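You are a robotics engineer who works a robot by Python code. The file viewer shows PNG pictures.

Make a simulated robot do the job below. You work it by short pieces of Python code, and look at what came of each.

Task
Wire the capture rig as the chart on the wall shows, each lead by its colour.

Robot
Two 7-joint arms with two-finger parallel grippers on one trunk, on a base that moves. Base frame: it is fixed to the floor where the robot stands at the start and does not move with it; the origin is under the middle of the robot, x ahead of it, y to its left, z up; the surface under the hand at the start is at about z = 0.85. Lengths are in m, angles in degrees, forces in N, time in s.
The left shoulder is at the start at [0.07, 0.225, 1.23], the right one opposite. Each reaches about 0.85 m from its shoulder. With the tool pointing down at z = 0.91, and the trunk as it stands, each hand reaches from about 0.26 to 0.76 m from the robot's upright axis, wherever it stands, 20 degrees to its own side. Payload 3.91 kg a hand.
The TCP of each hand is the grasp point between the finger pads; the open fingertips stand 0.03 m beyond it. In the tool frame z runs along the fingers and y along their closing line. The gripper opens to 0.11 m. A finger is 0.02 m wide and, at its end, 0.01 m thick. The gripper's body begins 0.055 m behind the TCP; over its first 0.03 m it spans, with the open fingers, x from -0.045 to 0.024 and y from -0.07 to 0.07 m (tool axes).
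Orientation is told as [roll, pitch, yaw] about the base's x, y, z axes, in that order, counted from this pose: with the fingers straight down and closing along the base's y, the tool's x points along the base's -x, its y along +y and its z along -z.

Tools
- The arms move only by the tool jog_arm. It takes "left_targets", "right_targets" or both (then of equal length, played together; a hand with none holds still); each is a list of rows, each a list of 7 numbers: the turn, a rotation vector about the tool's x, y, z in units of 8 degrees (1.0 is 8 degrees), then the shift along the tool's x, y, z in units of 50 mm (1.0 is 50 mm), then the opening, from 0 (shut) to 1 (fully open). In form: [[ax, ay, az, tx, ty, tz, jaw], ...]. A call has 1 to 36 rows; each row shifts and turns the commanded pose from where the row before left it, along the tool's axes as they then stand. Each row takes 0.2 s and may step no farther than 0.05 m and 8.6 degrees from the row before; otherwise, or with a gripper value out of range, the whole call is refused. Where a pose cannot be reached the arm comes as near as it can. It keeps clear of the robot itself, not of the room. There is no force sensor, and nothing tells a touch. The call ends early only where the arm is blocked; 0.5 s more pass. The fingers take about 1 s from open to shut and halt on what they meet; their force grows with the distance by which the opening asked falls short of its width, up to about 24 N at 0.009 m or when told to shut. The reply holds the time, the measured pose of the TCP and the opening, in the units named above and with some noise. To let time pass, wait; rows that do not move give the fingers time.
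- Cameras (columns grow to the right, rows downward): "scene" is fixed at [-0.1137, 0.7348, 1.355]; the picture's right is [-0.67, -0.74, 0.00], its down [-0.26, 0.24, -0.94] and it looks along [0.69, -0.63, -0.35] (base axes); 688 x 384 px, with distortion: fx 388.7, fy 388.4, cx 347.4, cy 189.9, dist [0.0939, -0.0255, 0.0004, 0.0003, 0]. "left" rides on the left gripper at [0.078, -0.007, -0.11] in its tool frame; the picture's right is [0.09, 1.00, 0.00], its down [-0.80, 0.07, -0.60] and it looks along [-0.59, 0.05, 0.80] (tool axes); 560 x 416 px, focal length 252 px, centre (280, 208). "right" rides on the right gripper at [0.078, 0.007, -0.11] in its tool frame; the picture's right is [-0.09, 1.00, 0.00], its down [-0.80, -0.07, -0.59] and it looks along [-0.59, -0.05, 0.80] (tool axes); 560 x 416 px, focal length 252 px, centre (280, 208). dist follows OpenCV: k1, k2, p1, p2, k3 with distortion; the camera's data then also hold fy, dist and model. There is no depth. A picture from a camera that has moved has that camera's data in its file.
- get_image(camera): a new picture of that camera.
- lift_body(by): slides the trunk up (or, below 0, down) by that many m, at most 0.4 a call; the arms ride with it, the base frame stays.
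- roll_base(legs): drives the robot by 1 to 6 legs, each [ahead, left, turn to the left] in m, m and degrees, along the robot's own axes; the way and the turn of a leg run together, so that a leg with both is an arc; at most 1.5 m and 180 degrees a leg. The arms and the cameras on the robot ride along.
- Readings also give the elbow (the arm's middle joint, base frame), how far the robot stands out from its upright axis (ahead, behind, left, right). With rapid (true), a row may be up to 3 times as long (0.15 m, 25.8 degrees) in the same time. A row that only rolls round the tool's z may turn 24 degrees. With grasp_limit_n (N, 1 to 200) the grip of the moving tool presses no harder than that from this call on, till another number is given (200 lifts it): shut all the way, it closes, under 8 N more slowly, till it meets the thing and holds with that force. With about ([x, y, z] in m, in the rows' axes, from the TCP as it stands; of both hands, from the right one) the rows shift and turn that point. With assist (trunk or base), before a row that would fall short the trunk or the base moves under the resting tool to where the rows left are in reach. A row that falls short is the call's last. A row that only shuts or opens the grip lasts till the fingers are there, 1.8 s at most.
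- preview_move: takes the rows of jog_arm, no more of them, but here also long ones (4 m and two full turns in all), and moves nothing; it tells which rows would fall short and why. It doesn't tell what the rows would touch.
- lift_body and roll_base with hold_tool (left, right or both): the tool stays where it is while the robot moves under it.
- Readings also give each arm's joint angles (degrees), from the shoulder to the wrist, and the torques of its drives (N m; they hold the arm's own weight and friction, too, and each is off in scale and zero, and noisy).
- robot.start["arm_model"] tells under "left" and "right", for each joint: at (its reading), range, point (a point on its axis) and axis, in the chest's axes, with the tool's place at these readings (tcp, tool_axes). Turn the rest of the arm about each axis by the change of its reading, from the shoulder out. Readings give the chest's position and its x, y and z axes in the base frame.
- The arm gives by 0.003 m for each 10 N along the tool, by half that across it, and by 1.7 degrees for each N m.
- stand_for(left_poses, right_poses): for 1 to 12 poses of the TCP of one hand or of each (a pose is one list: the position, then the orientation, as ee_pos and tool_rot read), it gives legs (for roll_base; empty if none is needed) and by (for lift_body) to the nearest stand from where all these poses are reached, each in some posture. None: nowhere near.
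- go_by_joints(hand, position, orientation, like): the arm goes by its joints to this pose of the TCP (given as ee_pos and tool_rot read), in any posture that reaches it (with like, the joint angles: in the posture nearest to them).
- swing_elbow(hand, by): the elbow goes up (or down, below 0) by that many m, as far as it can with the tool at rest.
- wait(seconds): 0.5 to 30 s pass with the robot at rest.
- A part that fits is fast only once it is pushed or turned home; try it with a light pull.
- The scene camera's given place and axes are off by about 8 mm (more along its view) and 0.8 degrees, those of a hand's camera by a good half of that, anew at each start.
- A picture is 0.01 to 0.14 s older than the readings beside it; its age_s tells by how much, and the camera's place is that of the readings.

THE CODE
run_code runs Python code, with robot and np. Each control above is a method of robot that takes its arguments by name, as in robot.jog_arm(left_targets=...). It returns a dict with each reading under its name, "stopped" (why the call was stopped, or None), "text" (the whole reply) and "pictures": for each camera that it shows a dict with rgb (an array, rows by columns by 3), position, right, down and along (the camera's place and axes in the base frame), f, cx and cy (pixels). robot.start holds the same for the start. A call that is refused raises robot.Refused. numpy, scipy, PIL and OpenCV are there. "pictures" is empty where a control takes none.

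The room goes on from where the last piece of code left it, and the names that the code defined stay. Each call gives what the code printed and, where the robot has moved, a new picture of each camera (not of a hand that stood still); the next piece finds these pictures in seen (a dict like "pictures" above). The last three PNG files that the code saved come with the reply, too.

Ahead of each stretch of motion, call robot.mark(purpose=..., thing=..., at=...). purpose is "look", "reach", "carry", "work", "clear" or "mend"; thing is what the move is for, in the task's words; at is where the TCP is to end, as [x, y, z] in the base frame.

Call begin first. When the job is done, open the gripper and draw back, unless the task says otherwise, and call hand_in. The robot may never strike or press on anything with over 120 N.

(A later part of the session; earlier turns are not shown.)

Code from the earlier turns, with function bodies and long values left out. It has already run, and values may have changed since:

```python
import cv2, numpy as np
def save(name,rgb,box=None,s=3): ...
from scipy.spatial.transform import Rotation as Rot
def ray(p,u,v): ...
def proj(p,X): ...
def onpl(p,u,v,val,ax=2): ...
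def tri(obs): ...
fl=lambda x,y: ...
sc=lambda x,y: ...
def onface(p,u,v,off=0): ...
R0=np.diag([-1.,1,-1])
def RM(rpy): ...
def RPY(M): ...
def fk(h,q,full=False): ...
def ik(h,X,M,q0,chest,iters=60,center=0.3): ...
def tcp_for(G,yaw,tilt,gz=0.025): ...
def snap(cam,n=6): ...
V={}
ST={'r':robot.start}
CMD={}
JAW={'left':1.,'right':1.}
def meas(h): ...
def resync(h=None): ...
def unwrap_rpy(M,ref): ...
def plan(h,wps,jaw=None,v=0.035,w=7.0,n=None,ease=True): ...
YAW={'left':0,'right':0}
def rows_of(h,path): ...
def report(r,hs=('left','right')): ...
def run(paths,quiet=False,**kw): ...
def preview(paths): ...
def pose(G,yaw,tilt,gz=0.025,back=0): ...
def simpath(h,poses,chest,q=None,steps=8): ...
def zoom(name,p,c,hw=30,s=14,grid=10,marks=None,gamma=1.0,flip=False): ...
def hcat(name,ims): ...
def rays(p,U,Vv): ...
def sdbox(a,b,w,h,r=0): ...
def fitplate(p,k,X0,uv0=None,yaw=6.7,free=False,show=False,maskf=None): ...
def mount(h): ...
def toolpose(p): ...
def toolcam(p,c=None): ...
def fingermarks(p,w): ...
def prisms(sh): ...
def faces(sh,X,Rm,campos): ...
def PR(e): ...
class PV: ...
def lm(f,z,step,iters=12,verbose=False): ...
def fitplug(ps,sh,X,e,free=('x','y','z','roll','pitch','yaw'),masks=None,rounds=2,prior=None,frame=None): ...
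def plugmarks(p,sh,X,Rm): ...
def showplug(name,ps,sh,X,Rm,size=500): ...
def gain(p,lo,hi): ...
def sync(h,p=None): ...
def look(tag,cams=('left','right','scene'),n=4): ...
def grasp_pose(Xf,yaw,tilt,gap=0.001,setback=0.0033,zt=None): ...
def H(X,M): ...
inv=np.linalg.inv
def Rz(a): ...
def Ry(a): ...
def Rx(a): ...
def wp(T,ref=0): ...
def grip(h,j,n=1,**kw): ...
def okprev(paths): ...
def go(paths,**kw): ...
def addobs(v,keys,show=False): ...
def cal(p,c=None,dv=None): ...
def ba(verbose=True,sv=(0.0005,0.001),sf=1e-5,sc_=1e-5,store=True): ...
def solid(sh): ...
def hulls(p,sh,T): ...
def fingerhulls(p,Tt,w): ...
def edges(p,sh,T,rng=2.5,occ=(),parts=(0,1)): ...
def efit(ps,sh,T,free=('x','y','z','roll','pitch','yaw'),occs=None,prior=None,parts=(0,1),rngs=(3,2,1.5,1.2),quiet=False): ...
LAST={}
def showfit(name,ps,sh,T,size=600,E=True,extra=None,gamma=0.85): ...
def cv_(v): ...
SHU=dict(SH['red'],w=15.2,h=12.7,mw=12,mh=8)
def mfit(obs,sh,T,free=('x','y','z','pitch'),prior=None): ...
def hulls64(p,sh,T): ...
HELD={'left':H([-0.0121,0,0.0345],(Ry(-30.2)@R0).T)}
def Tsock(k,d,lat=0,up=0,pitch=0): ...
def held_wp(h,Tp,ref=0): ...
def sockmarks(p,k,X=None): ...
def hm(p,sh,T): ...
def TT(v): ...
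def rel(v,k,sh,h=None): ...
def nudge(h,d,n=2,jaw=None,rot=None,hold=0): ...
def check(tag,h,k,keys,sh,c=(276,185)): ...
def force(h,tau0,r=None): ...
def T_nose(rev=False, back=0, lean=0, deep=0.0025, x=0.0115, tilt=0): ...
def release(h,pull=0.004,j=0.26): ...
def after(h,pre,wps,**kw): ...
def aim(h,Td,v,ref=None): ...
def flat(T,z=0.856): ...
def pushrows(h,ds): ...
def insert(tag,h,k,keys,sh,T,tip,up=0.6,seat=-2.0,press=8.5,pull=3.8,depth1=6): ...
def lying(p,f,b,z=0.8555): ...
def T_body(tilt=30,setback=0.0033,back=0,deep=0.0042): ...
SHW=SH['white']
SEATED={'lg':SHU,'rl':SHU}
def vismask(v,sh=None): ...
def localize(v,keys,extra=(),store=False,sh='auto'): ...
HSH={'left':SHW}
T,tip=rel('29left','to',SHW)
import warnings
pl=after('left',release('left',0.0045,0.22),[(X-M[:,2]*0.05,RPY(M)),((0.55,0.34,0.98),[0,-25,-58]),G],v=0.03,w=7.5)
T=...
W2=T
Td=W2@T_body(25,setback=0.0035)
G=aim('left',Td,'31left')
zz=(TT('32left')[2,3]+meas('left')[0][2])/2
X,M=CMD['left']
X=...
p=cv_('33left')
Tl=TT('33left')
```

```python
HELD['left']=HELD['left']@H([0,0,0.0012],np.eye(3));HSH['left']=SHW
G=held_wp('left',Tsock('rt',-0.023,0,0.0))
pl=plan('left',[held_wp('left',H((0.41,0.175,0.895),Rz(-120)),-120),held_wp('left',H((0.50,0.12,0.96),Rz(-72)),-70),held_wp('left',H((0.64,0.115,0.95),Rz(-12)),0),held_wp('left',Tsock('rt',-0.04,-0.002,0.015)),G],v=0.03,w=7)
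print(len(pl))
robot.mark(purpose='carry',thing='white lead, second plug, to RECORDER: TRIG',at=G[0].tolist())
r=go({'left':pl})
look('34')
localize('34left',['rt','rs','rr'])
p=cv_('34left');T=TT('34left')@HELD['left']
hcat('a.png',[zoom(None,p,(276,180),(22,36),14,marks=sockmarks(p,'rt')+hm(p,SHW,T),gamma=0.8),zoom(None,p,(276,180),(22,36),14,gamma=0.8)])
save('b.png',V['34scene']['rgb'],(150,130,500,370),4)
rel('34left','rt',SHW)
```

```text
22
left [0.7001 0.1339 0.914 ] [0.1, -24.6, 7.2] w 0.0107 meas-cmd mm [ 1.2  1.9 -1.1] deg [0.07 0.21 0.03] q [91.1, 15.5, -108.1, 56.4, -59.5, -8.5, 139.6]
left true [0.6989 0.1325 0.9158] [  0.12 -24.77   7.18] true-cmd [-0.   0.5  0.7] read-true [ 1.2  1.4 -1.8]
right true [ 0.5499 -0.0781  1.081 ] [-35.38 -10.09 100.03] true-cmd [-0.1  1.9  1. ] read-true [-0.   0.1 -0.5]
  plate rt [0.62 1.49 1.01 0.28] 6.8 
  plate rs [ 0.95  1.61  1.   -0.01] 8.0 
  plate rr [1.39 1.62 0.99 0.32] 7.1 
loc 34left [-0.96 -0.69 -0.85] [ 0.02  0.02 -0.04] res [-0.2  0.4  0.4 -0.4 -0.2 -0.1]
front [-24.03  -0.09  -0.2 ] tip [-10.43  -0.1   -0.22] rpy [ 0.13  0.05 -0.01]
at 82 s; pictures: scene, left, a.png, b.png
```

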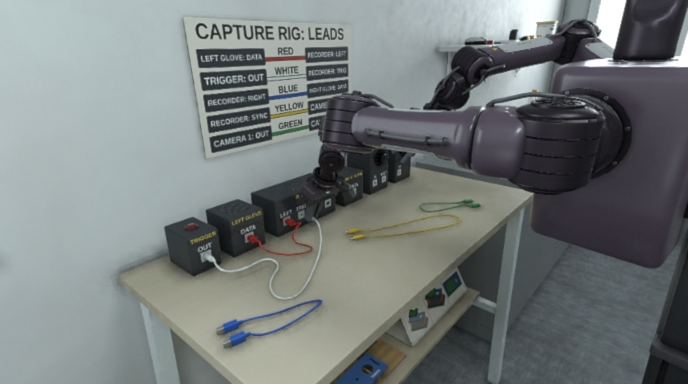

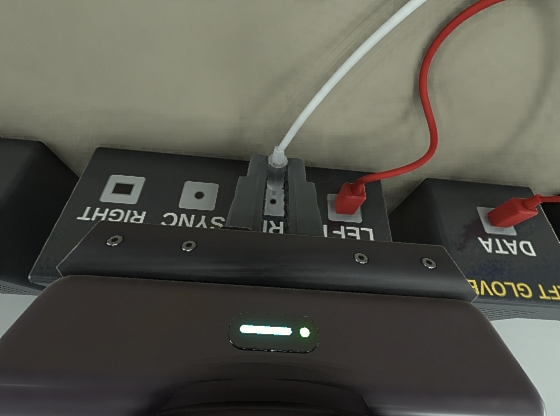

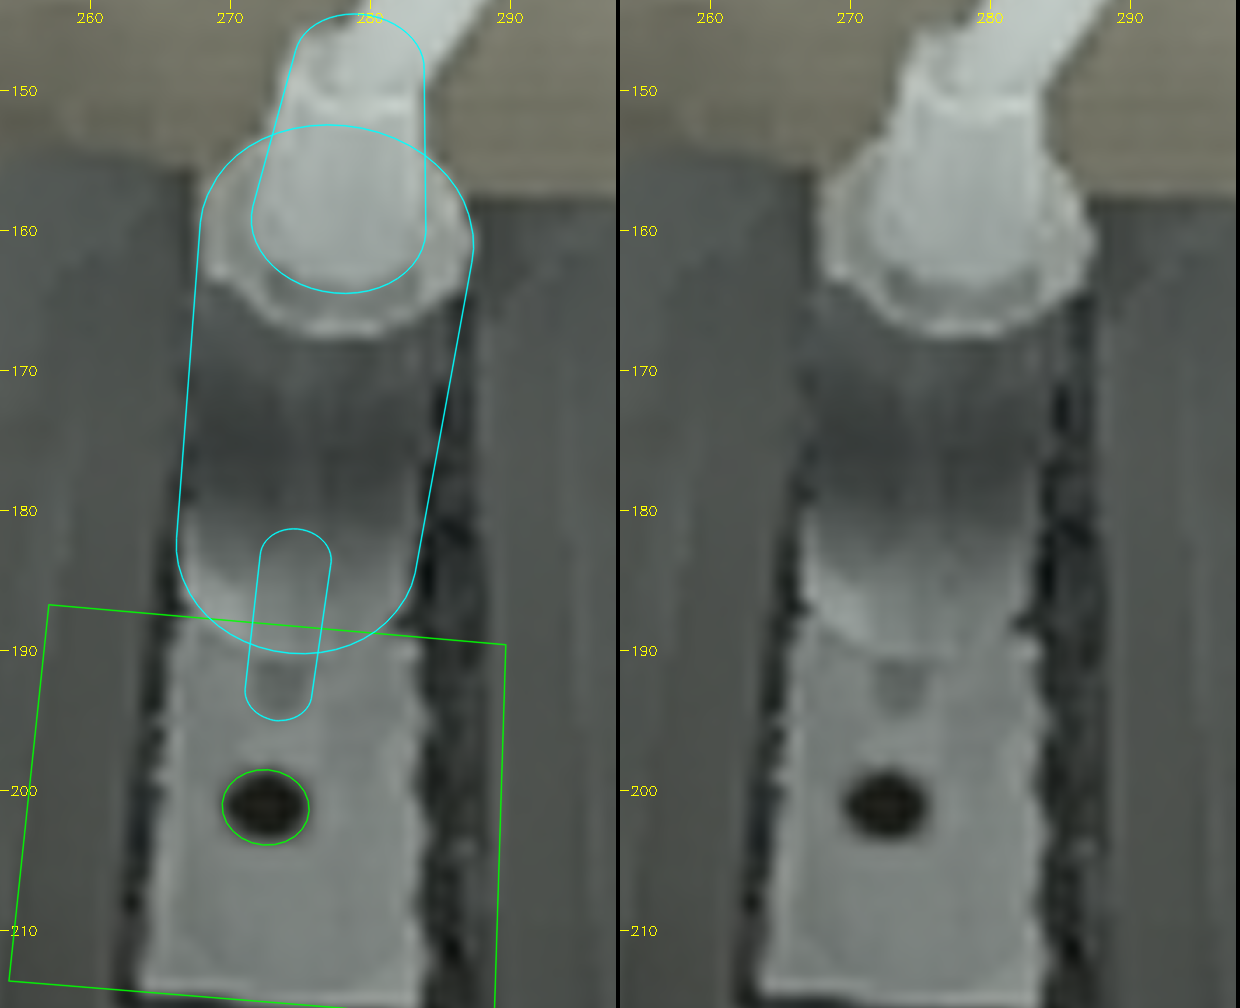

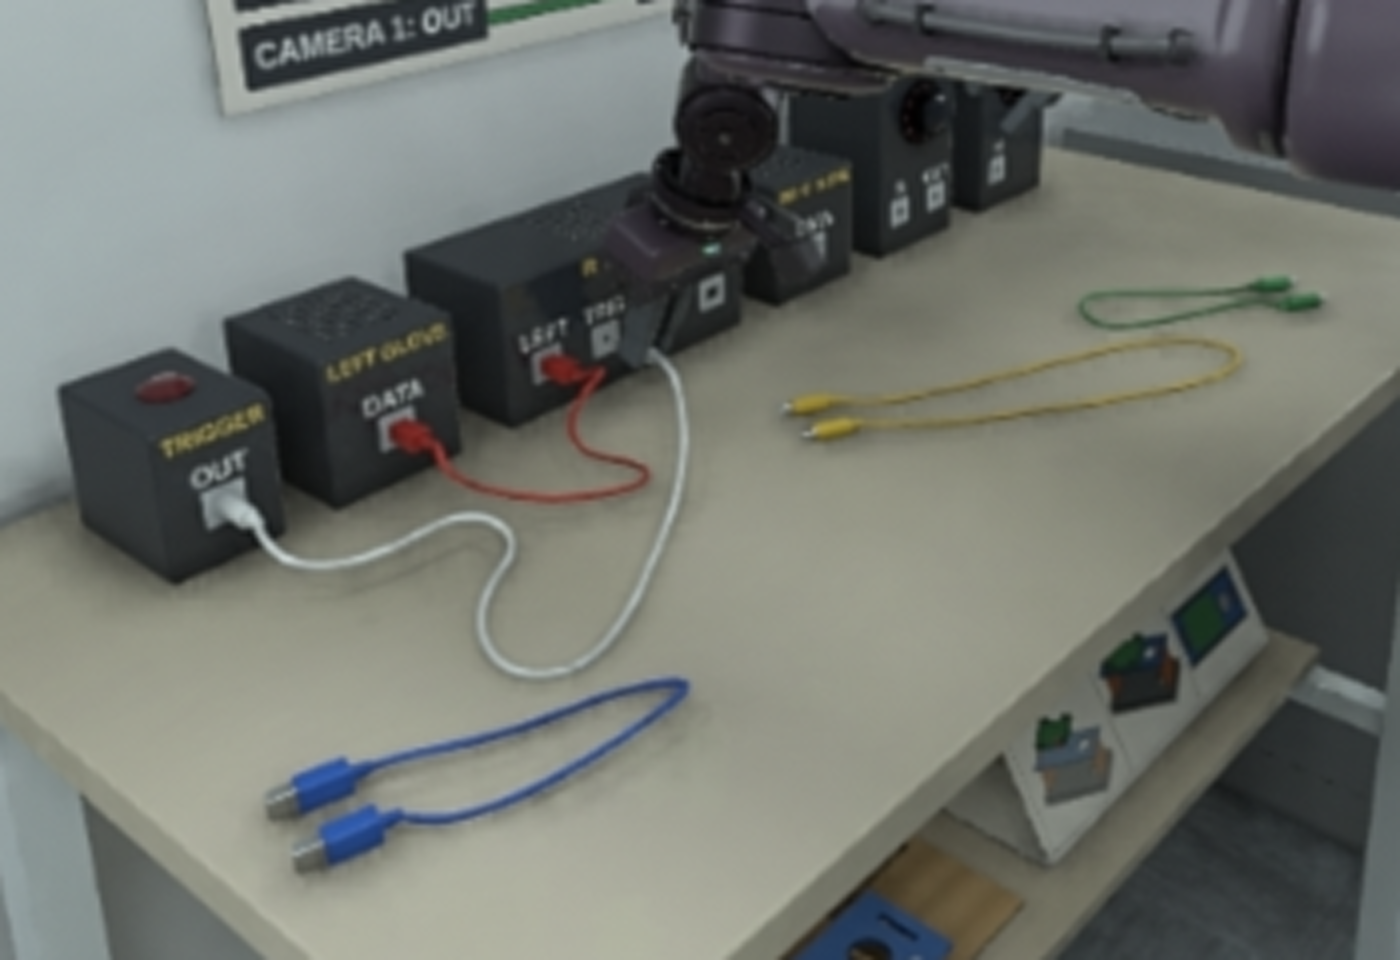

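```python
T,tip=rel('34left','rt',SHW)
ok,q0=insert('35','left','rt',['rs','rr'],SHW,T,tip,up=0.0,seat=-0.5,press=7.5,pull=3.0)
```

```text
front [-24.03  -0.09  -0.2 ] tip [-10.43  -0.1   -0.22] rpy [ 0.13  0.05 -0.01]
half-way force [ 3.8 -1.2 -1.9]
left true [0.7137 0.1332 0.9153] [  0.3  -24.59   7.37] true-cmd [-1.5 -0.9 -0. ] read-true [2.3 0.2 0.4]
  plate rs [-0.02 -0.98  1.    0.02] 7.8 
  plate rr [ 0.12 -0.99  1.    0.35] 7.2 
loc 35aleft [-0.33  0.09  1.13] [-0.01 -0.01 -0.  ] res [ 0.2  0.  -0.2  0. ]
front [-8.59 -0.22  1.24] tip [ 5.01 -0.15  1.19] rpy [0.26 0.2  0.28]
press force [18.8 -3.3 -2.7]
left true [0.7221 0.1336 0.9172] [  0.51 -23.66   7.07] true-cmd [-8.1 -2.2  1.9] read-true [ 1.5  0.8 -0.7]
  plate rs [-0.1   1.37  1.    0.02] 7.9 
  plate rr [0.47 1.44 0.99 0.35] 7.3 
loc 35bleft [-1.35  0.41 -0.38] [ 0.02  0.02 -0.02] res [ 0.2  0.2 -0.2 -0.3]
front [-1.62 -0.38  1.17] tip [11.98 -0.37  0.9 ] rpy [0.48 1.16 0.06]
overshoot 9.114726046175157
pull force [-2.4 -1.2  1.2]
left true [0.7222 0.1349 0.916 ] [  0.24 -24.99   7.36] true-cmd [4.  0.5 0.7] read-true [ 0.1 -1.3 -0.5]
  plate rs [1.51 1.49 0.99 0.  ] 7.9 
  plate rr [2.43 1.58 0.98 0.34] 7.3 
loc 35cleft [-2.02 -0.94  0.01] [ 0.01  0.02 -0.04] res [ 0.3  0.3 -0.3 -0.4]
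front [-1.62 -0.41  0.94] tip [11.98 -0.36  0.98] rpy [ 0.23 -0.18  0.21]
HOLDS
at 85 s; pictures: scene, left, a.png
```

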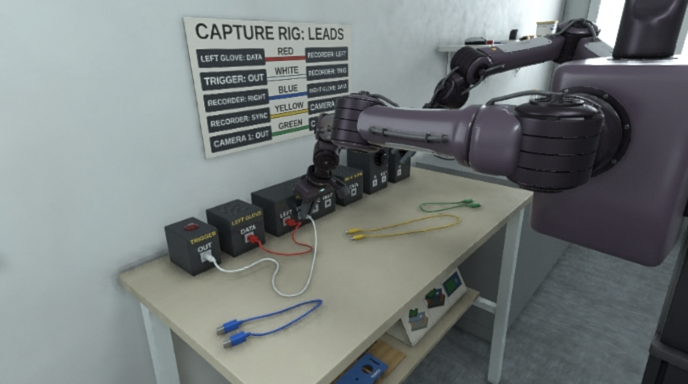

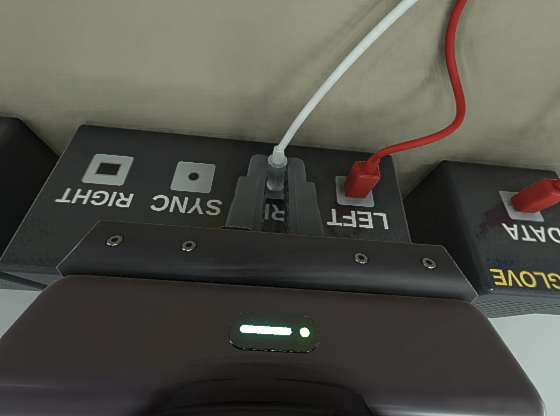

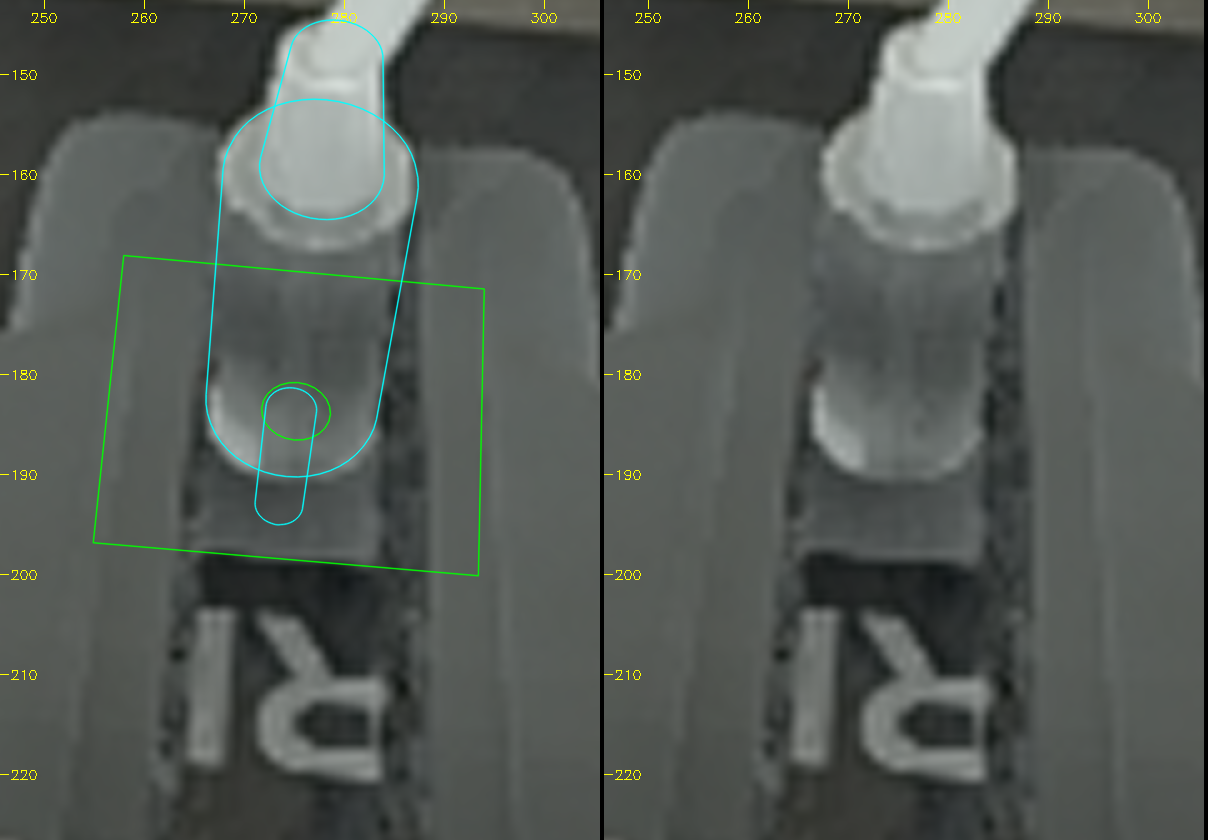

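```python
SEATED['rt']=SHW;HSH['left']=None
hcat('a.png',[zoom(None,V[v],(322,85),(36,48),7) for v in('17scene','29scene','34scene')]+[zoom(None,snap('scene',4),(322,85),(36,48),7)])
ps=[cv_('0scene'),cv_('0left')]
for nm,uv in(('b1',(478.5,96.5)),('b2',(494.3,72))):
    X=onpl(ps[1],*uv,0.856)
    sh,T=efit(ps,SHU,H(X,Rz(81)@Rx(90)),free=('x','z','pitch'),parts=(0,),rngs=(2,1.5,1.2))
    LAST[nm]=T;print(T[:3,3],Rot.from_matrix(T[:3,:3]).as_euler('xyz',degrees=True))
    showfit(nm+'.png',ps,SHU,T,500)
```

```text
efit x=-3.54(0.32) z=1.51(0.20) pitch=-0.01(0.72) n [46, 63] med 0.15
[0.4861 0.5065 0.856 ] [90.     -0.     80.9935]
efit x=-2.15(0.31) z=1.33(0.16) pitch=0.00(0.65) n [49, 68] med 0.14
[0.4462 0.5128 0.856 ] [90.      0.     81.0002]
at 85 s; pictures: b1.png, b2.png
```

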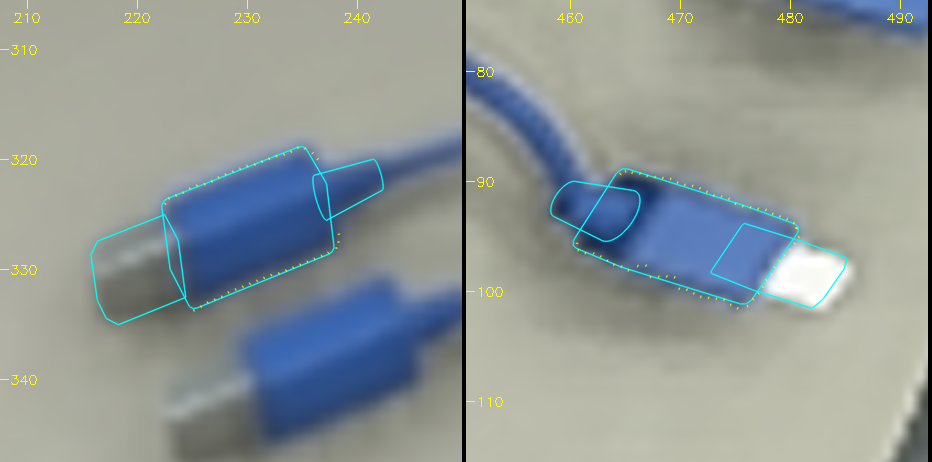

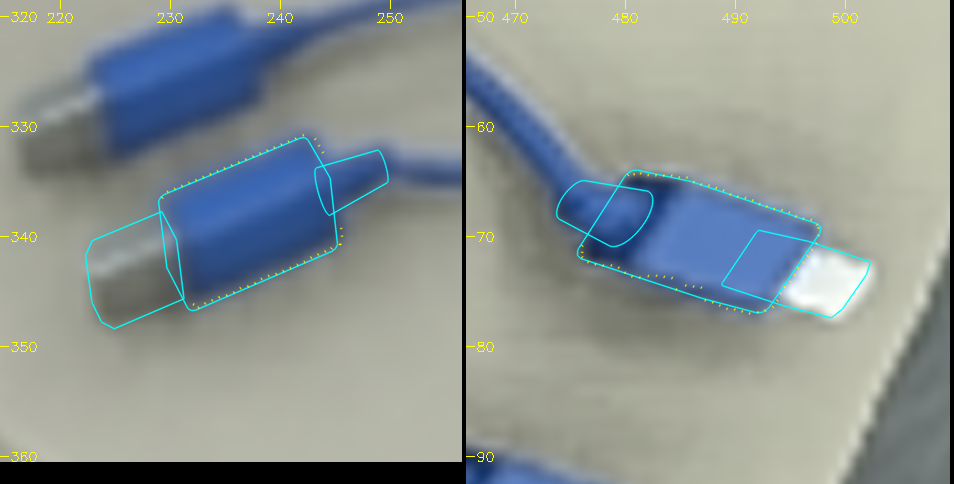

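```python
B1=flat(LAST['b1']);B2=flat(LAST['b2'])
X,M=CMD['left']
G=wp(B1@T_nose(True,0.045),-90)
pl=after('left',release('left',0.003,0.22),[(X-M[:,2]*0.055,RPY(M)),((0.58,0.31,1.0),[0,-14,-45]),(*G,0.18)],v=0.034,w=7.5)
robot.mark(purpose='reach',thing='blue lead, nose of the first plug',at=G[0].tolist())
r=go({'left':pl})
look('36',('left','scene'))
p=cv_('36left')
sh,T=efit([p],SHU,B1@H([0,0,0],Rx(90)),free=('x','z','pitch'),parts=(0,),occs=[fingerhulls(p,TT('36left'),0.02)]);print(T[:3,3],Rot.from_matrix(T[:3,:3]).as_euler('xyz',degrees=True))
showfit('a.png',[p],SHU,T,700)
hcat('chart.png',[zoom(None,V[v],(322,85),(36,48),7) for v in('17scene','29scene','34scene','36scene')])
```

```text
left [0.4913 0.5186 0.9304] [-0.2, 0.0, -99.0] w 0.0211 meas-cmd mm [3.4 0.7 1.3] deg [0.03 0.2  0.01] q [112.7, 63.6, -133.0, 72.1, -71.5, 16.1, -1.6]
left true [0.4903 0.5186 0.9303] [ -0.19  -0.1  -98.81] true-cmd [2.4 0.7 1.2] read-true [ 1.  -0.   0.1]
efit x=0.43(0.21) z=0.88(0.07) pitch=0.04(0.29) n [105] med 0.12
[0.4871 0.5068 0.856 ] [90.      0.     81.0294]
at 91 s; pictures: scene, left, a.png
```

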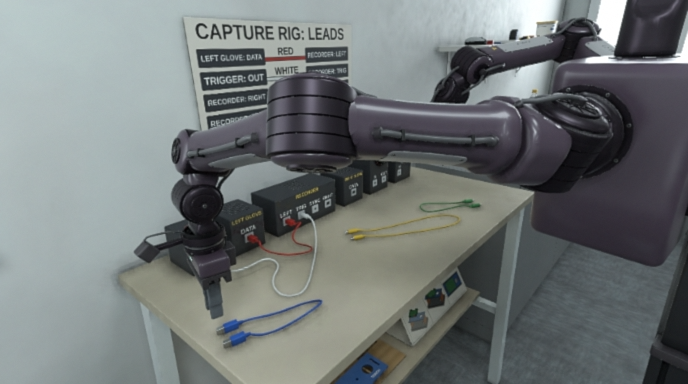

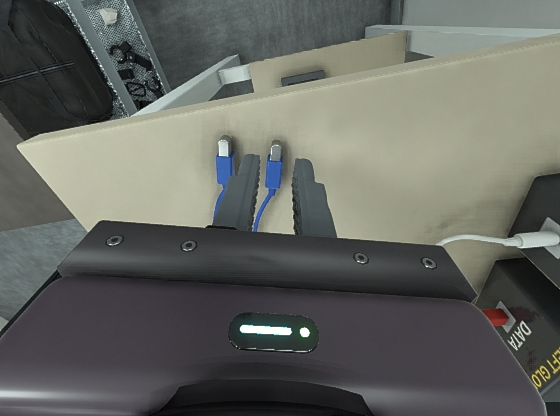

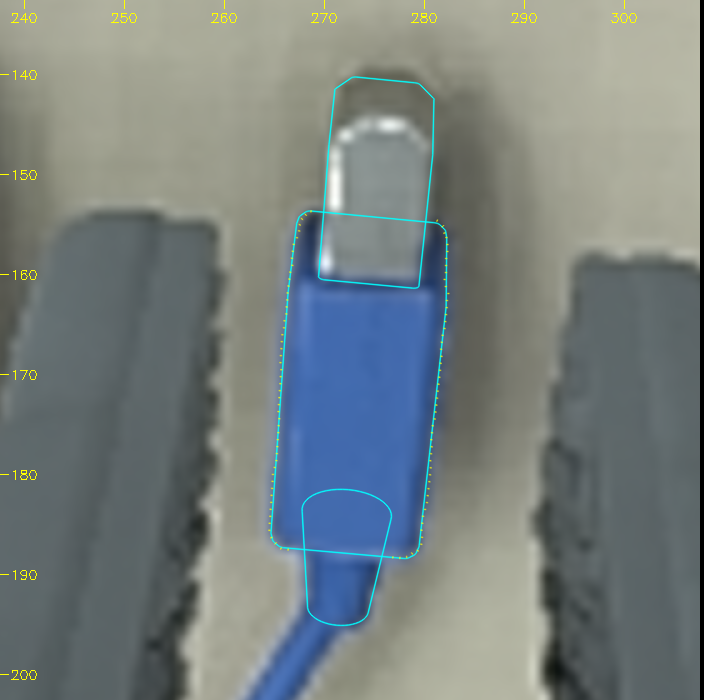

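```python
ZB={'left':0.0012,'right':0.002}
def aimz(h,Td,v):
    X,e=aim(h,Td,v);X=X.copy();X[2]=Td[2,3]-ZB[h];return X,e
B1=flat(T);Td=B1@T_nose(True,0,deep=0.004,x=0.012)
G=aimz('left',Td,'36left')
robot.mark(purpose='reach',thing='blue lead, nose of the first plug',at=G[0].tolist())
r=go({'left':plan('left',[G],v=0.016)})
look('37',('left',),n=2)
p=cv_('37left')
sh,T=efit([p],SHU,B1@H([0,0,0],Rx(90)),free=('x','z'),parts=(0,),occs=[fingerhulls(p,TT('37left'),0.02)]);pt=(inv(TT('37left'))@T)[:3,3];print(pt)
showfit('a.png',[p],SHU,T,600)
if -0.016<pt[0]<-0.0105 and abs(pt[1])<0.003:
    r=grip('left',0.0)
hcat('chart.png',[zoom(None,V[v],(322,85),(36,48),6) for v in('17scene','29scene','34scene','23left')[:3]])
```

```text
left [0.488  0.518  0.8833] [-0.2, 0.0, -99.0] w 0.0211 meas-cmd mm [1.4 0.  1.9] deg [-0.04  0.4   0.17] q [103.2, 64.1, -127.3, 70.6, -67.6, 13.5, -1.6]
left true [0.4857 0.5174 0.8822] [ -0.29  -0.05 -98.86] true-cmd [-0.9 -0.6  0.8] read-true [2.3 0.6 1.1]
efit x=-0.02(0.18) z=-1.35(0.05) n [129] med 0.18
[-0.0102  0.0018  0.0262]
at 92 s; pictures: scene, left, a.png, chart.png
```

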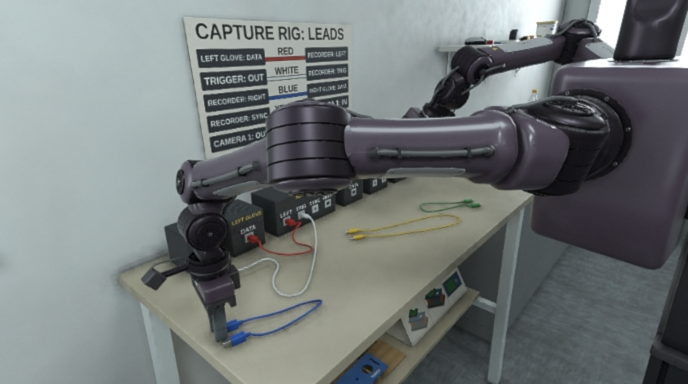

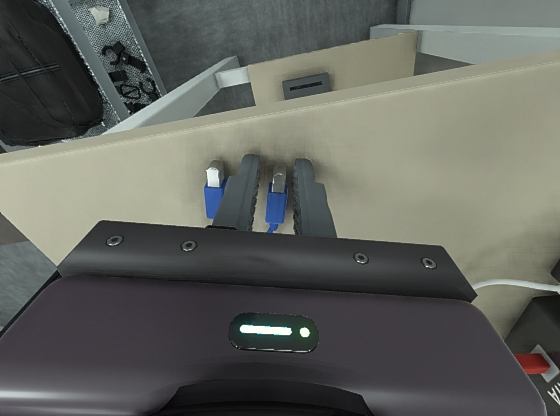

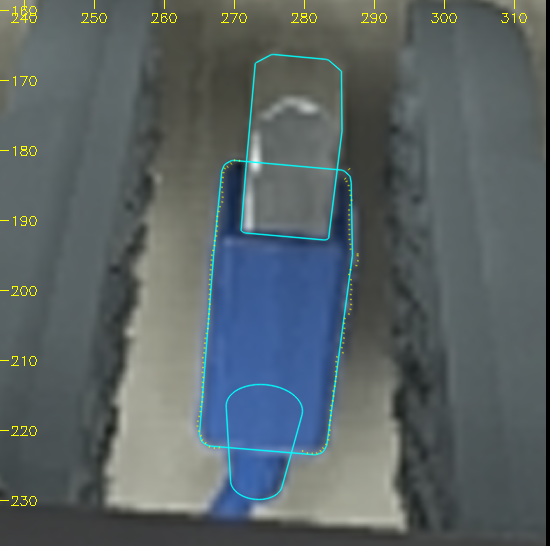

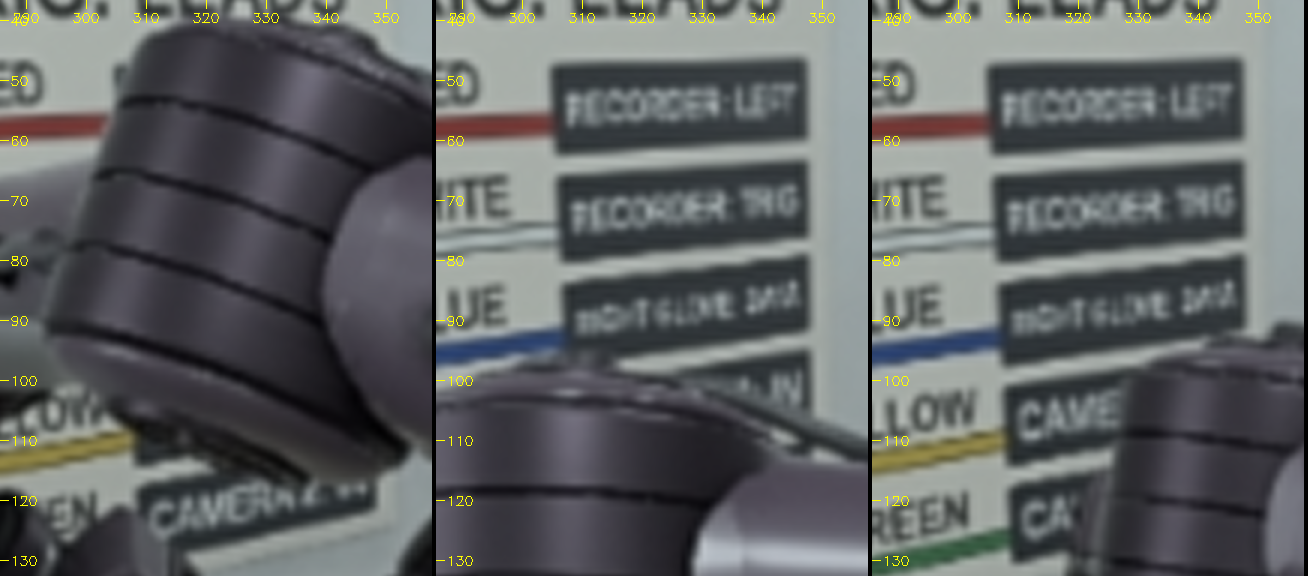

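```python
X,M=CMD['left'];X=X+M@[0.002,0.0015,0]
r=run({'left':[(X,M,JAW['left'],YAW['left']),(X,M,0.0,YAW['left'])]})
look('38',('left',),n=2)
zoom('a.png',cv_('38left'),(277,195),(30,40),10)
# plan the hand-over
Ttp=H([-0.0122,0,0.027],(Rz(180)@R0).T)
ch=np.array(ST['r']['chest position'])
def ho_paths(Tp,back=0.06):
    pl=plan('left',[wp(H((0.475,0.49,0.905),Rz(80))@inv(Ttp),-100),wp(H((0.41,0.36,1.03),Rz(76)@Rx(-12))@inv(Ttp),-100),wp(H((0.43,0.17,1.06),Rz(66)@Rx(-35))@inv(Ttp),-100),wp(Tp@inv(Ttp),-120)],v=0.032,w=7)
    pr=plan('right',[wp(Tp@H([0,0,0],Rx(90))@T_body(30,back=back,deep=0.0075),50)],n=12)
    return {'left':pl,'right':pr}
for P_,psi,phi in [((0.57,0.02,1.02),55,-55),((0.57,0.02,1.02),65,-60),((0.55,0.05,1.02),55,-55)]:
    Tp=H(P_,Rz(psi)@Rx(phi));pp=ho_paths(Tp);print(P_,psi,phi,len(pp['left']),okprev(pp)[1][:300])
    simpath('right',[wp(Tp@H([0,0,0],Rx(90))@T_body(30),50),wp(Tsock('rg',0)@T_body(30,deep=0.0075))],ch)
```

```text
left [0.4884 0.5182 0.8815] [-0.2, -0.1, -99.3] w 0.0072 meas-cmd mm [ 0.  -1.5  0.1] deg [-0.14  0.42 -0.13] q [103.1, 63.8, -127.4, 70.1, -67.6, 13.8, -2.2]
left true [0.4881 0.5174 0.8811] [ -0.21  -0.23 -99.31] true-cmd [-0.2 -2.3 -0.3] read-true [0.3 0.8 0.4]
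(0.57, 0.02, 1.02) 55 -55 22 left hand would fall short: row 7, 8 (row 7: joint 3, 5 at its end (1 is at the shoulder); short by 0.019 m and 2.0 degrees; another posture of the arm reaches the last pose; with assist the robot looks for a place from which the rows are in reach)
   right [ 0.567 -0.012  1.043] [ 39. -24.  37.] err 0.0 worst 0.0 margin 26 [ 94.  29. -95.  73. -58.  39. 101.] [ 0.34 -0.35  1.25]
   right [ 0.748 -0.101  0.913] [  0. -30.   7.] err 0.0 worst 0.0 margin 29 [ 76.   9. -76.  36. -55. -24.  96.] [ 0.36 -0.25  1.16]
(0.57, 0.02, 1.02) 65 -60 22 left hand would fall short: row 7, 8 (row 7: joint 3, 5 at its end (1 is at the shoulder); short by 0.019 m and 2.0 degrees; another posture of the arm reaches the last pose; with assist the robot looks for a place from which the rows are in reach)
   right [ 0.571 -0.011  1.044] [ 34. -26.  49.] err 0.0 worst 0.0 margin 24 [  99.   23. -102.   67.  -60.   46.   90.] [ 0.35 -0.32  1.27]
   right [ 0.748 -0.101  0.913] [  0. -30.   7.] err 0.0 worst 0.0 margin 29 [ 76.   9. -76.  36. -55. -24.  96.] [ 0.36 -0.25  1.16]
(0.55, 0.05, 1.02) 55 -55 21 left hand would fall short: row 7, 8 (row 7: joint 3, 5 at its end (1 is at the shoulder); short by 0.018 m and 1.0 degrees; another posture of the arm reaches the last pose; with assist the robot looks for a place from which the rows are in reach)
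   right [0.547 0.018 1.043] [ 39. -24.  37.] err 0.0 worst 0.0 margin 27 [ 92.  28. -92.  78. -57.  35. 106.] [ 0.34 -0.35  1.24]
   right [ 0.748 -0.101  0.913] [  0. -30.   7.] err 0.0 worst 0.0 margin 29 [ 76.   9. -76.  36. -55. -24.  96.] [ 0.36 -0.25  1.16]
at 93 s; pictures: scene, left, a.png
```

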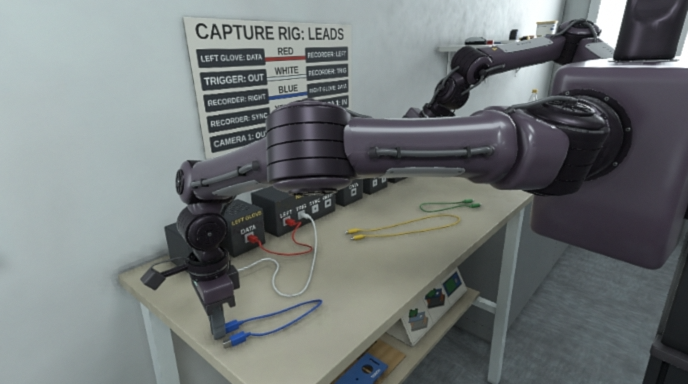

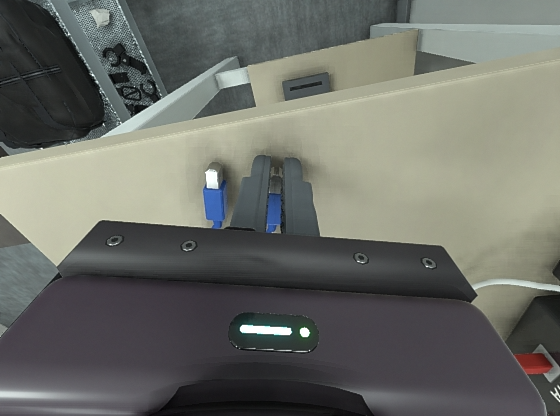

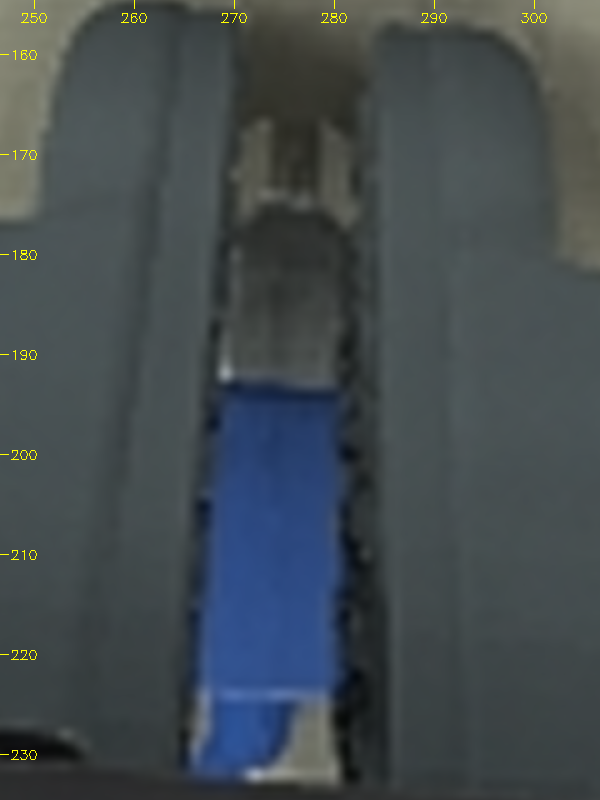

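```python
Ttp=H([-0.0106,0,0.0262],(Rz(180)@R0).T)
def ho_paths(Tp,a,b,back=0.06):
    pl=plan('left',[wp(H((0.478,0.495,0.895),Rz(80)@Rx(-5))@inv(Ttp),-100),wp(H(a[0],Rz(a[1])@Rx(a[2]))@inv(Ttp),-100),wp(H(b[0],Rz(b[1])@Rx(b[2]))@inv(Ttp),-100),wp(Tp@inv(Ttp),-120)],v=0.032,w=7)
    pr=plan('right',[wp(Tp@H([0,0,0],Rx(90))@T_body(30,back=back,deep=0.0075),50)],n=12)
    return {'left':pl,'right':pr}
Tp=H((0.57,0.02,1.02),Rz(55)@Rx(-55))
for a,b in [(((0.425,0.37,0.99),74,-25),((0.44,0.18,1.03),64,-45)),(((0.43,0.37,0.98),70,-10),((0.44,0.18,1.02),60,-35)),(((0.43,0.37,1.0),74,-40),((0.45,0.18,1.03),64,-55))]:
    pp=ho_paths(Tp,a,b);print(a,b,len(pp['left']),okprev(pp)[1][:300])
```

```text
((0.425, 0.37, 0.99), 74, -25) ((0.44, 0.18, 1.03), 64, -45) 21 every row is in reach
((0.43, 0.37, 0.98), 70, -10) ((0.44, 0.18, 1.02), 60, -35) 20 every row is in reach
((0.43, 0.37, 1.0), 74, -40) ((0.45, 0.18, 1.03), 64, -55) 21 left hand would fall short: row 13, 14 (row 13: joint 3, 4 at its end (1 is at the shoulder); short by 0.022 m and 1.0 degrees; another posture of the arm reaches the last pose; with assist the robot looks for a place from which the rows are in reach)
at 93 s; pictures: scene
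```

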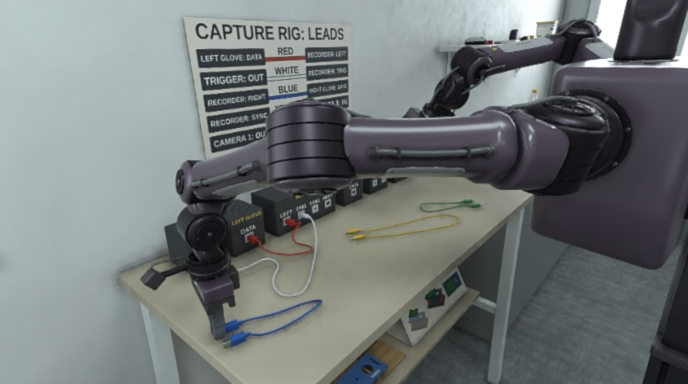

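```python
pp=ho_paths(Tp,((0.425,0.37,0.99),72,-18),((0.44,0.18,1.03),62,-40))
robot.mark(purpose='carry',thing='blue lead, first plug, to the right hand for a quarter roll',at=pp['left'][-1][0].tolist())
r=go(pp)
look('39')
ps=[cv_('39right')];Tt=TT('39left')
T=Tt@Ttp@H([0,0,0],Rx(90))
sh,T39=efit(ps,SHU,T,free=('x','y','yaw'),parts=(0,),occs=[fingerhulls(ps[0],Tt,0.008)+fingerhulls(ps[0],TT('39right'),0.029)],rngs=(4,3,2,1.5))
print(inv(Tt)@T39);print(inv(TT('39right'))@T39)
showfit('a.png',ps,SHU,T39,700)
save('b.png',V['39scene']['rgb'],(150,130,500,370),4)
```

```text
left [0.5583 0.0388 1.0367] [54.9, -0.2, -124.8] w 0.0072 meas-cmd mm [-0.2 -2.2  1.7] deg [-0.11  0.2   0.2 ] q [103.7, 46.4, -112.7, 117.4, -25.8, -26.0, 23.9]
right [ 0.5718 -0.0506  1.085 ] [39.0, -24.4, 36.9] w 0.0282 meas-cmd mm [-1.1  1.6  2.5] deg [ 0.16 -0.15  0.24] q [98.4, 33.2, -92.4, 74.0, -64.6, 42.6, 97.9]
left true [0.5588 0.0397 1.037 ] [  54.84   -0.32 -124.86] true-cmd [ 0.3 -1.3  2. ] read-true [-0.5 -0.9 -0.3]
right true [ 0.5726 -0.0501  1.0847] [ 38.9  -24.2   36.74] true-cmd [-0.3  2.   2.2] read-true [-0.8 -0.5  0.3]
efit x=-0.28(0.26) y=2.11(0.13) yaw=0.50(0.49) n [66] med 0.13
[[ 1.     -0.0087  0.     -0.0109]
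 [-0.     -0.      1.     -0.    ]
 [-0.0087 -1.     -0.      0.0241]
 [ 0.      0.      0.      1.    ]]
[[-0.8631  0.0041 -0.505  -0.0099]
 [ 0.0069  1.     -0.0037  0.    ]
 [ 0.505  -0.0067 -0.8631  0.0924]
 [ 0.      0.      0.      1.    ]]
at 99 s; pictures: scene, right, left, a.png, b.png
```

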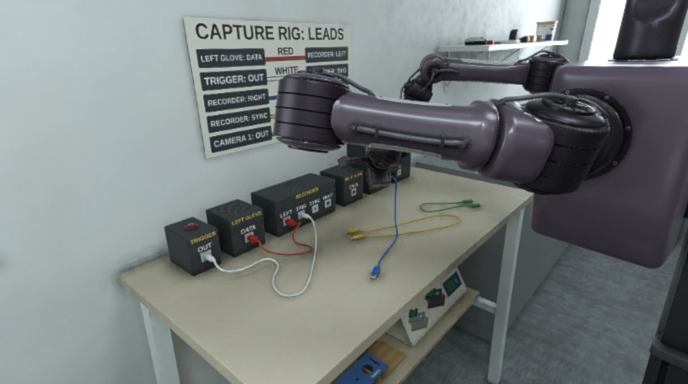

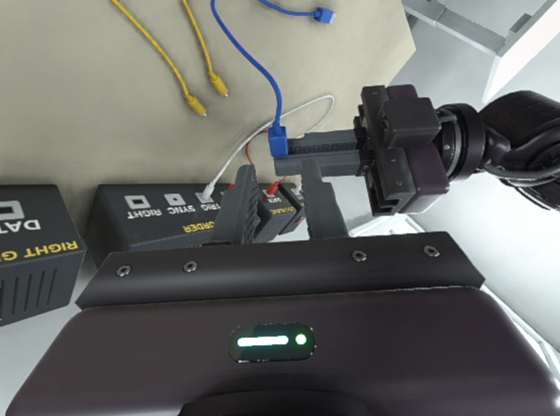

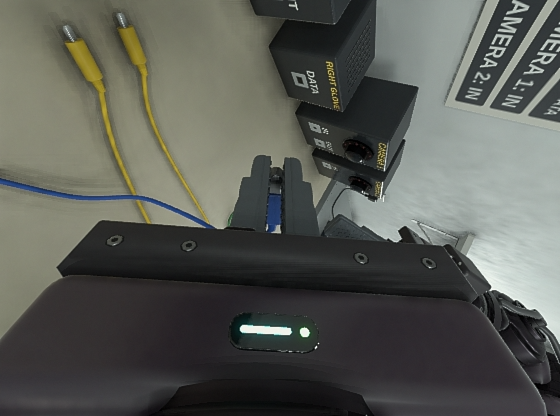

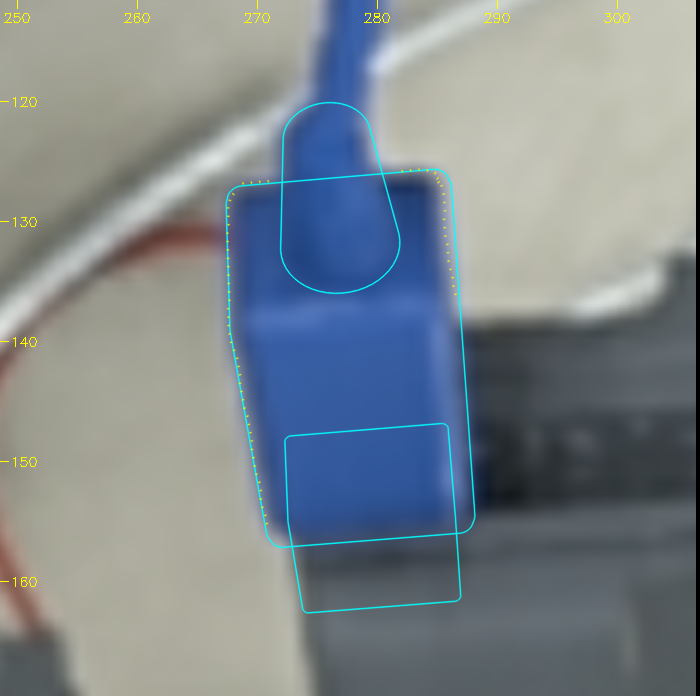

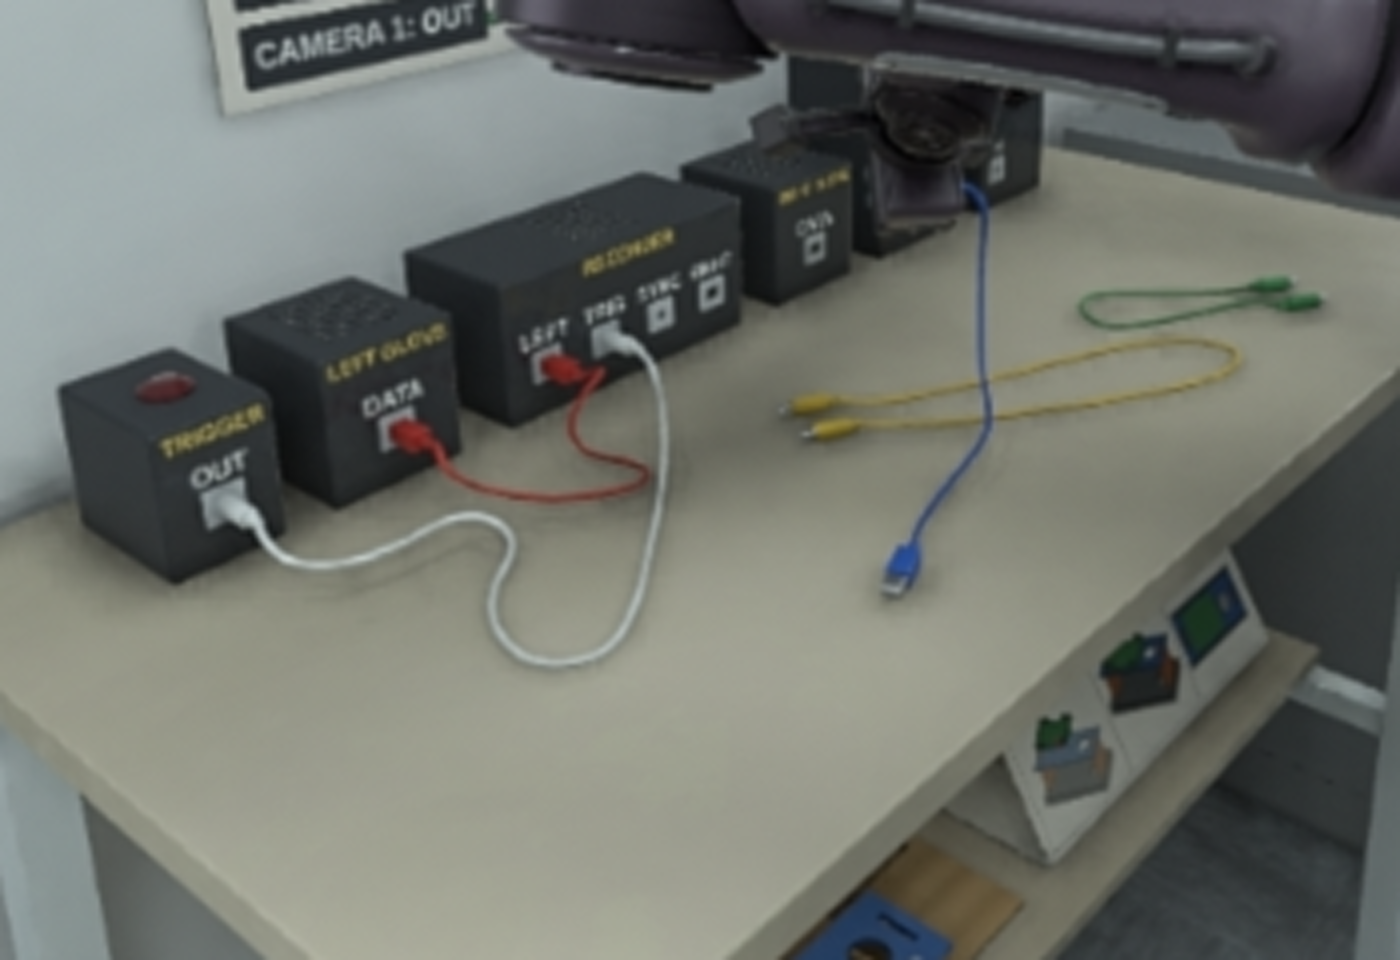

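```python
Tg=H(T39[:3,3],(Tt@Ttp@H([0,0,0],Rx(90)))[:3,:3])
TBD=T_body(30,deep=0.0072,setback=0.005)
G=aim('right',Tg@TBD,'39right')
robot.mark(purpose='reach',thing='blue lead, body of the first plug',at=G[0].tolist())
r=go({'right':plan('right',[G],v=0.018)})
look('40',('right',))
p=cv_('40right');Tr=TT('40right')
sh,T40=efit([p],SHU,Tr@inv(TBD),free=('x','y','z'),parts=(0,),rngs=(4,3,2,1.5))
print(inv(Tr)@T40,inv(TBD)[:3,3])
showfit('a.png',[p],SHU,T40,700)
```

```text
right [ 0.5648 -0.0134  1.0436] [39.0, -24.1, 36.8] w 0.0282 meas-cmd mm [0.8 1.2 2.3] deg [ 0.14 -0.28  0.03] q [92.6, 30.4, -91.0, 75.7, -60.2, 36.8, 100.7]
right true [ 0.5664 -0.0125  1.0416] [ 39.04 -24.13  36.69] true-cmd [2.4 2.1 0.4] read-true [-1.6 -0.9  2. ]
efit x=5.33(0.73) y=0.25(0.07) z=-3.92(0.44) n [139] med 0.14
[[-0.866  -0.     -0.5    -0.0156]
 [-0.      1.      0.      0.0003]
 [ 0.5    -0.     -0.866   0.042 ]
 [ 0.      0.      0.      1.    ]] [-0.0129  0.      0.0359]
at 100 s; pictures: scene, right, a.png
```

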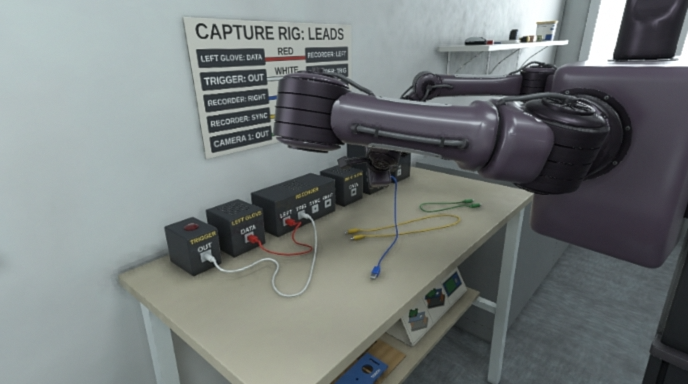

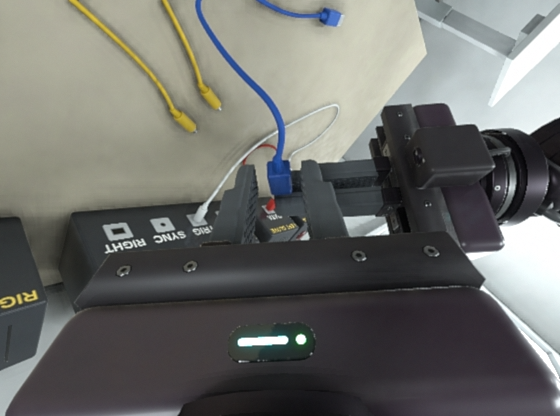

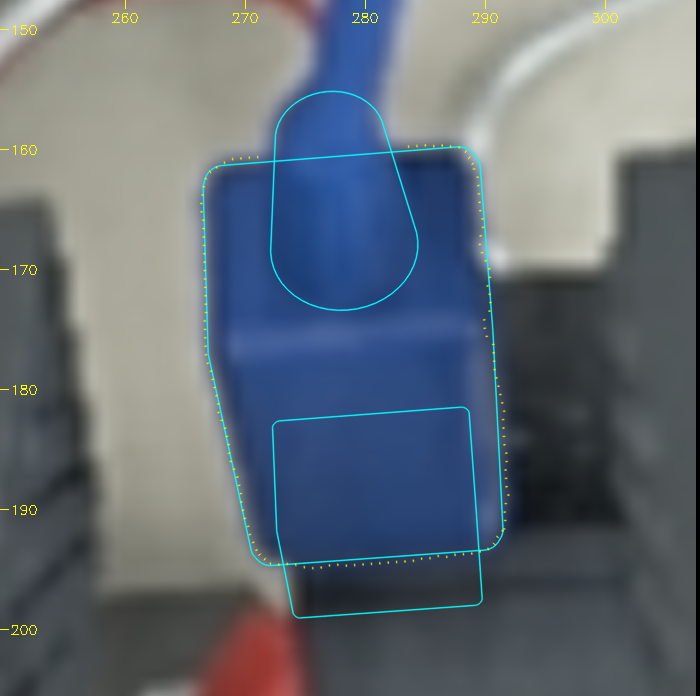

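```python
r=grip('right',0.0)
assert 0.012<r['right_grip_width']<0.016
X,M=CMD['left'];Xb=X-M[:,2]*0.05+[0,0.005,0.005]
robot.mark(purpose='clear',thing='blue lead, first plug handed over',at=Xb.tolist())
r=go({'left':after('left',[(X,M,0.25,YAW['left'])]*2,[(Xb,unwrap_rpy(M,YAW['left']))],v=0.02)})
look('41',('left','right'))
HELD['right']=inv(TBD);HSH['right']=SHU
localize('41right',['rr','rs']);localize('41left',['rg','c1i'],sh=None)
T=TT('41right')@HELD['right'];ps=[cv_('41left'),cv_('41right')]
showfit('a.png',ps,SHU,T,800,E=False)
```

```text
right [ 0.5645 -0.0135  1.044 ] [39.0, -24.1, 36.8] w 0.0141 meas-cmd mm [0.5 1.1 2.7] deg [ 0.14 -0.28  0.03] q [92.7, 30.4, -91.0, 75.7, -60.2, 36.8, 100.7]
left [0.5254 0.0702 1.0707] [55.0, -0.4, -124.8] w 0.0281 meas-cmd mm [0.5 0.7 2. ] deg [-0.33  0.23  0.2 ] q [109.1, 55.5, -111.7, 126.3, -31.1, -24.1, 26.0]
left true [0.5242 0.0691 1.07  ] [  54.89   -0.53 -124.75] true-cmd [-0.8 -0.3  1.3] read-true [1.2 1.1 0.7]
right true [ 0.5662 -0.0123  1.0418] [ 39.06 -24.06  36.68] true-cmd [2.2 2.3 0.6] read-true [-1.6 -1.   2. ]
  plate rr [0.84 1.12 1.01 0.58] 8.0 
  plate rs [0.26 1.15 1.02 0.53] 5.9 
loc 41right [-1.05 -1.49  0.02] [-0.01  0.02  0.  ] res [-1.1  0.2  1.2 -0.3]
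  plate rg [-2.9   0.02  1.01 -0.22] 6.3 
  plate c1i [-3.81  0.43  1.   -0.03] 7.6 
loc 41left [ 1.01  0.77 -1.  ] [0.08 0.01 0.04] res [ 0.7  0.2 -0.9 -0.6]
at 103 s; pictures: scene, right, left, a.png
```

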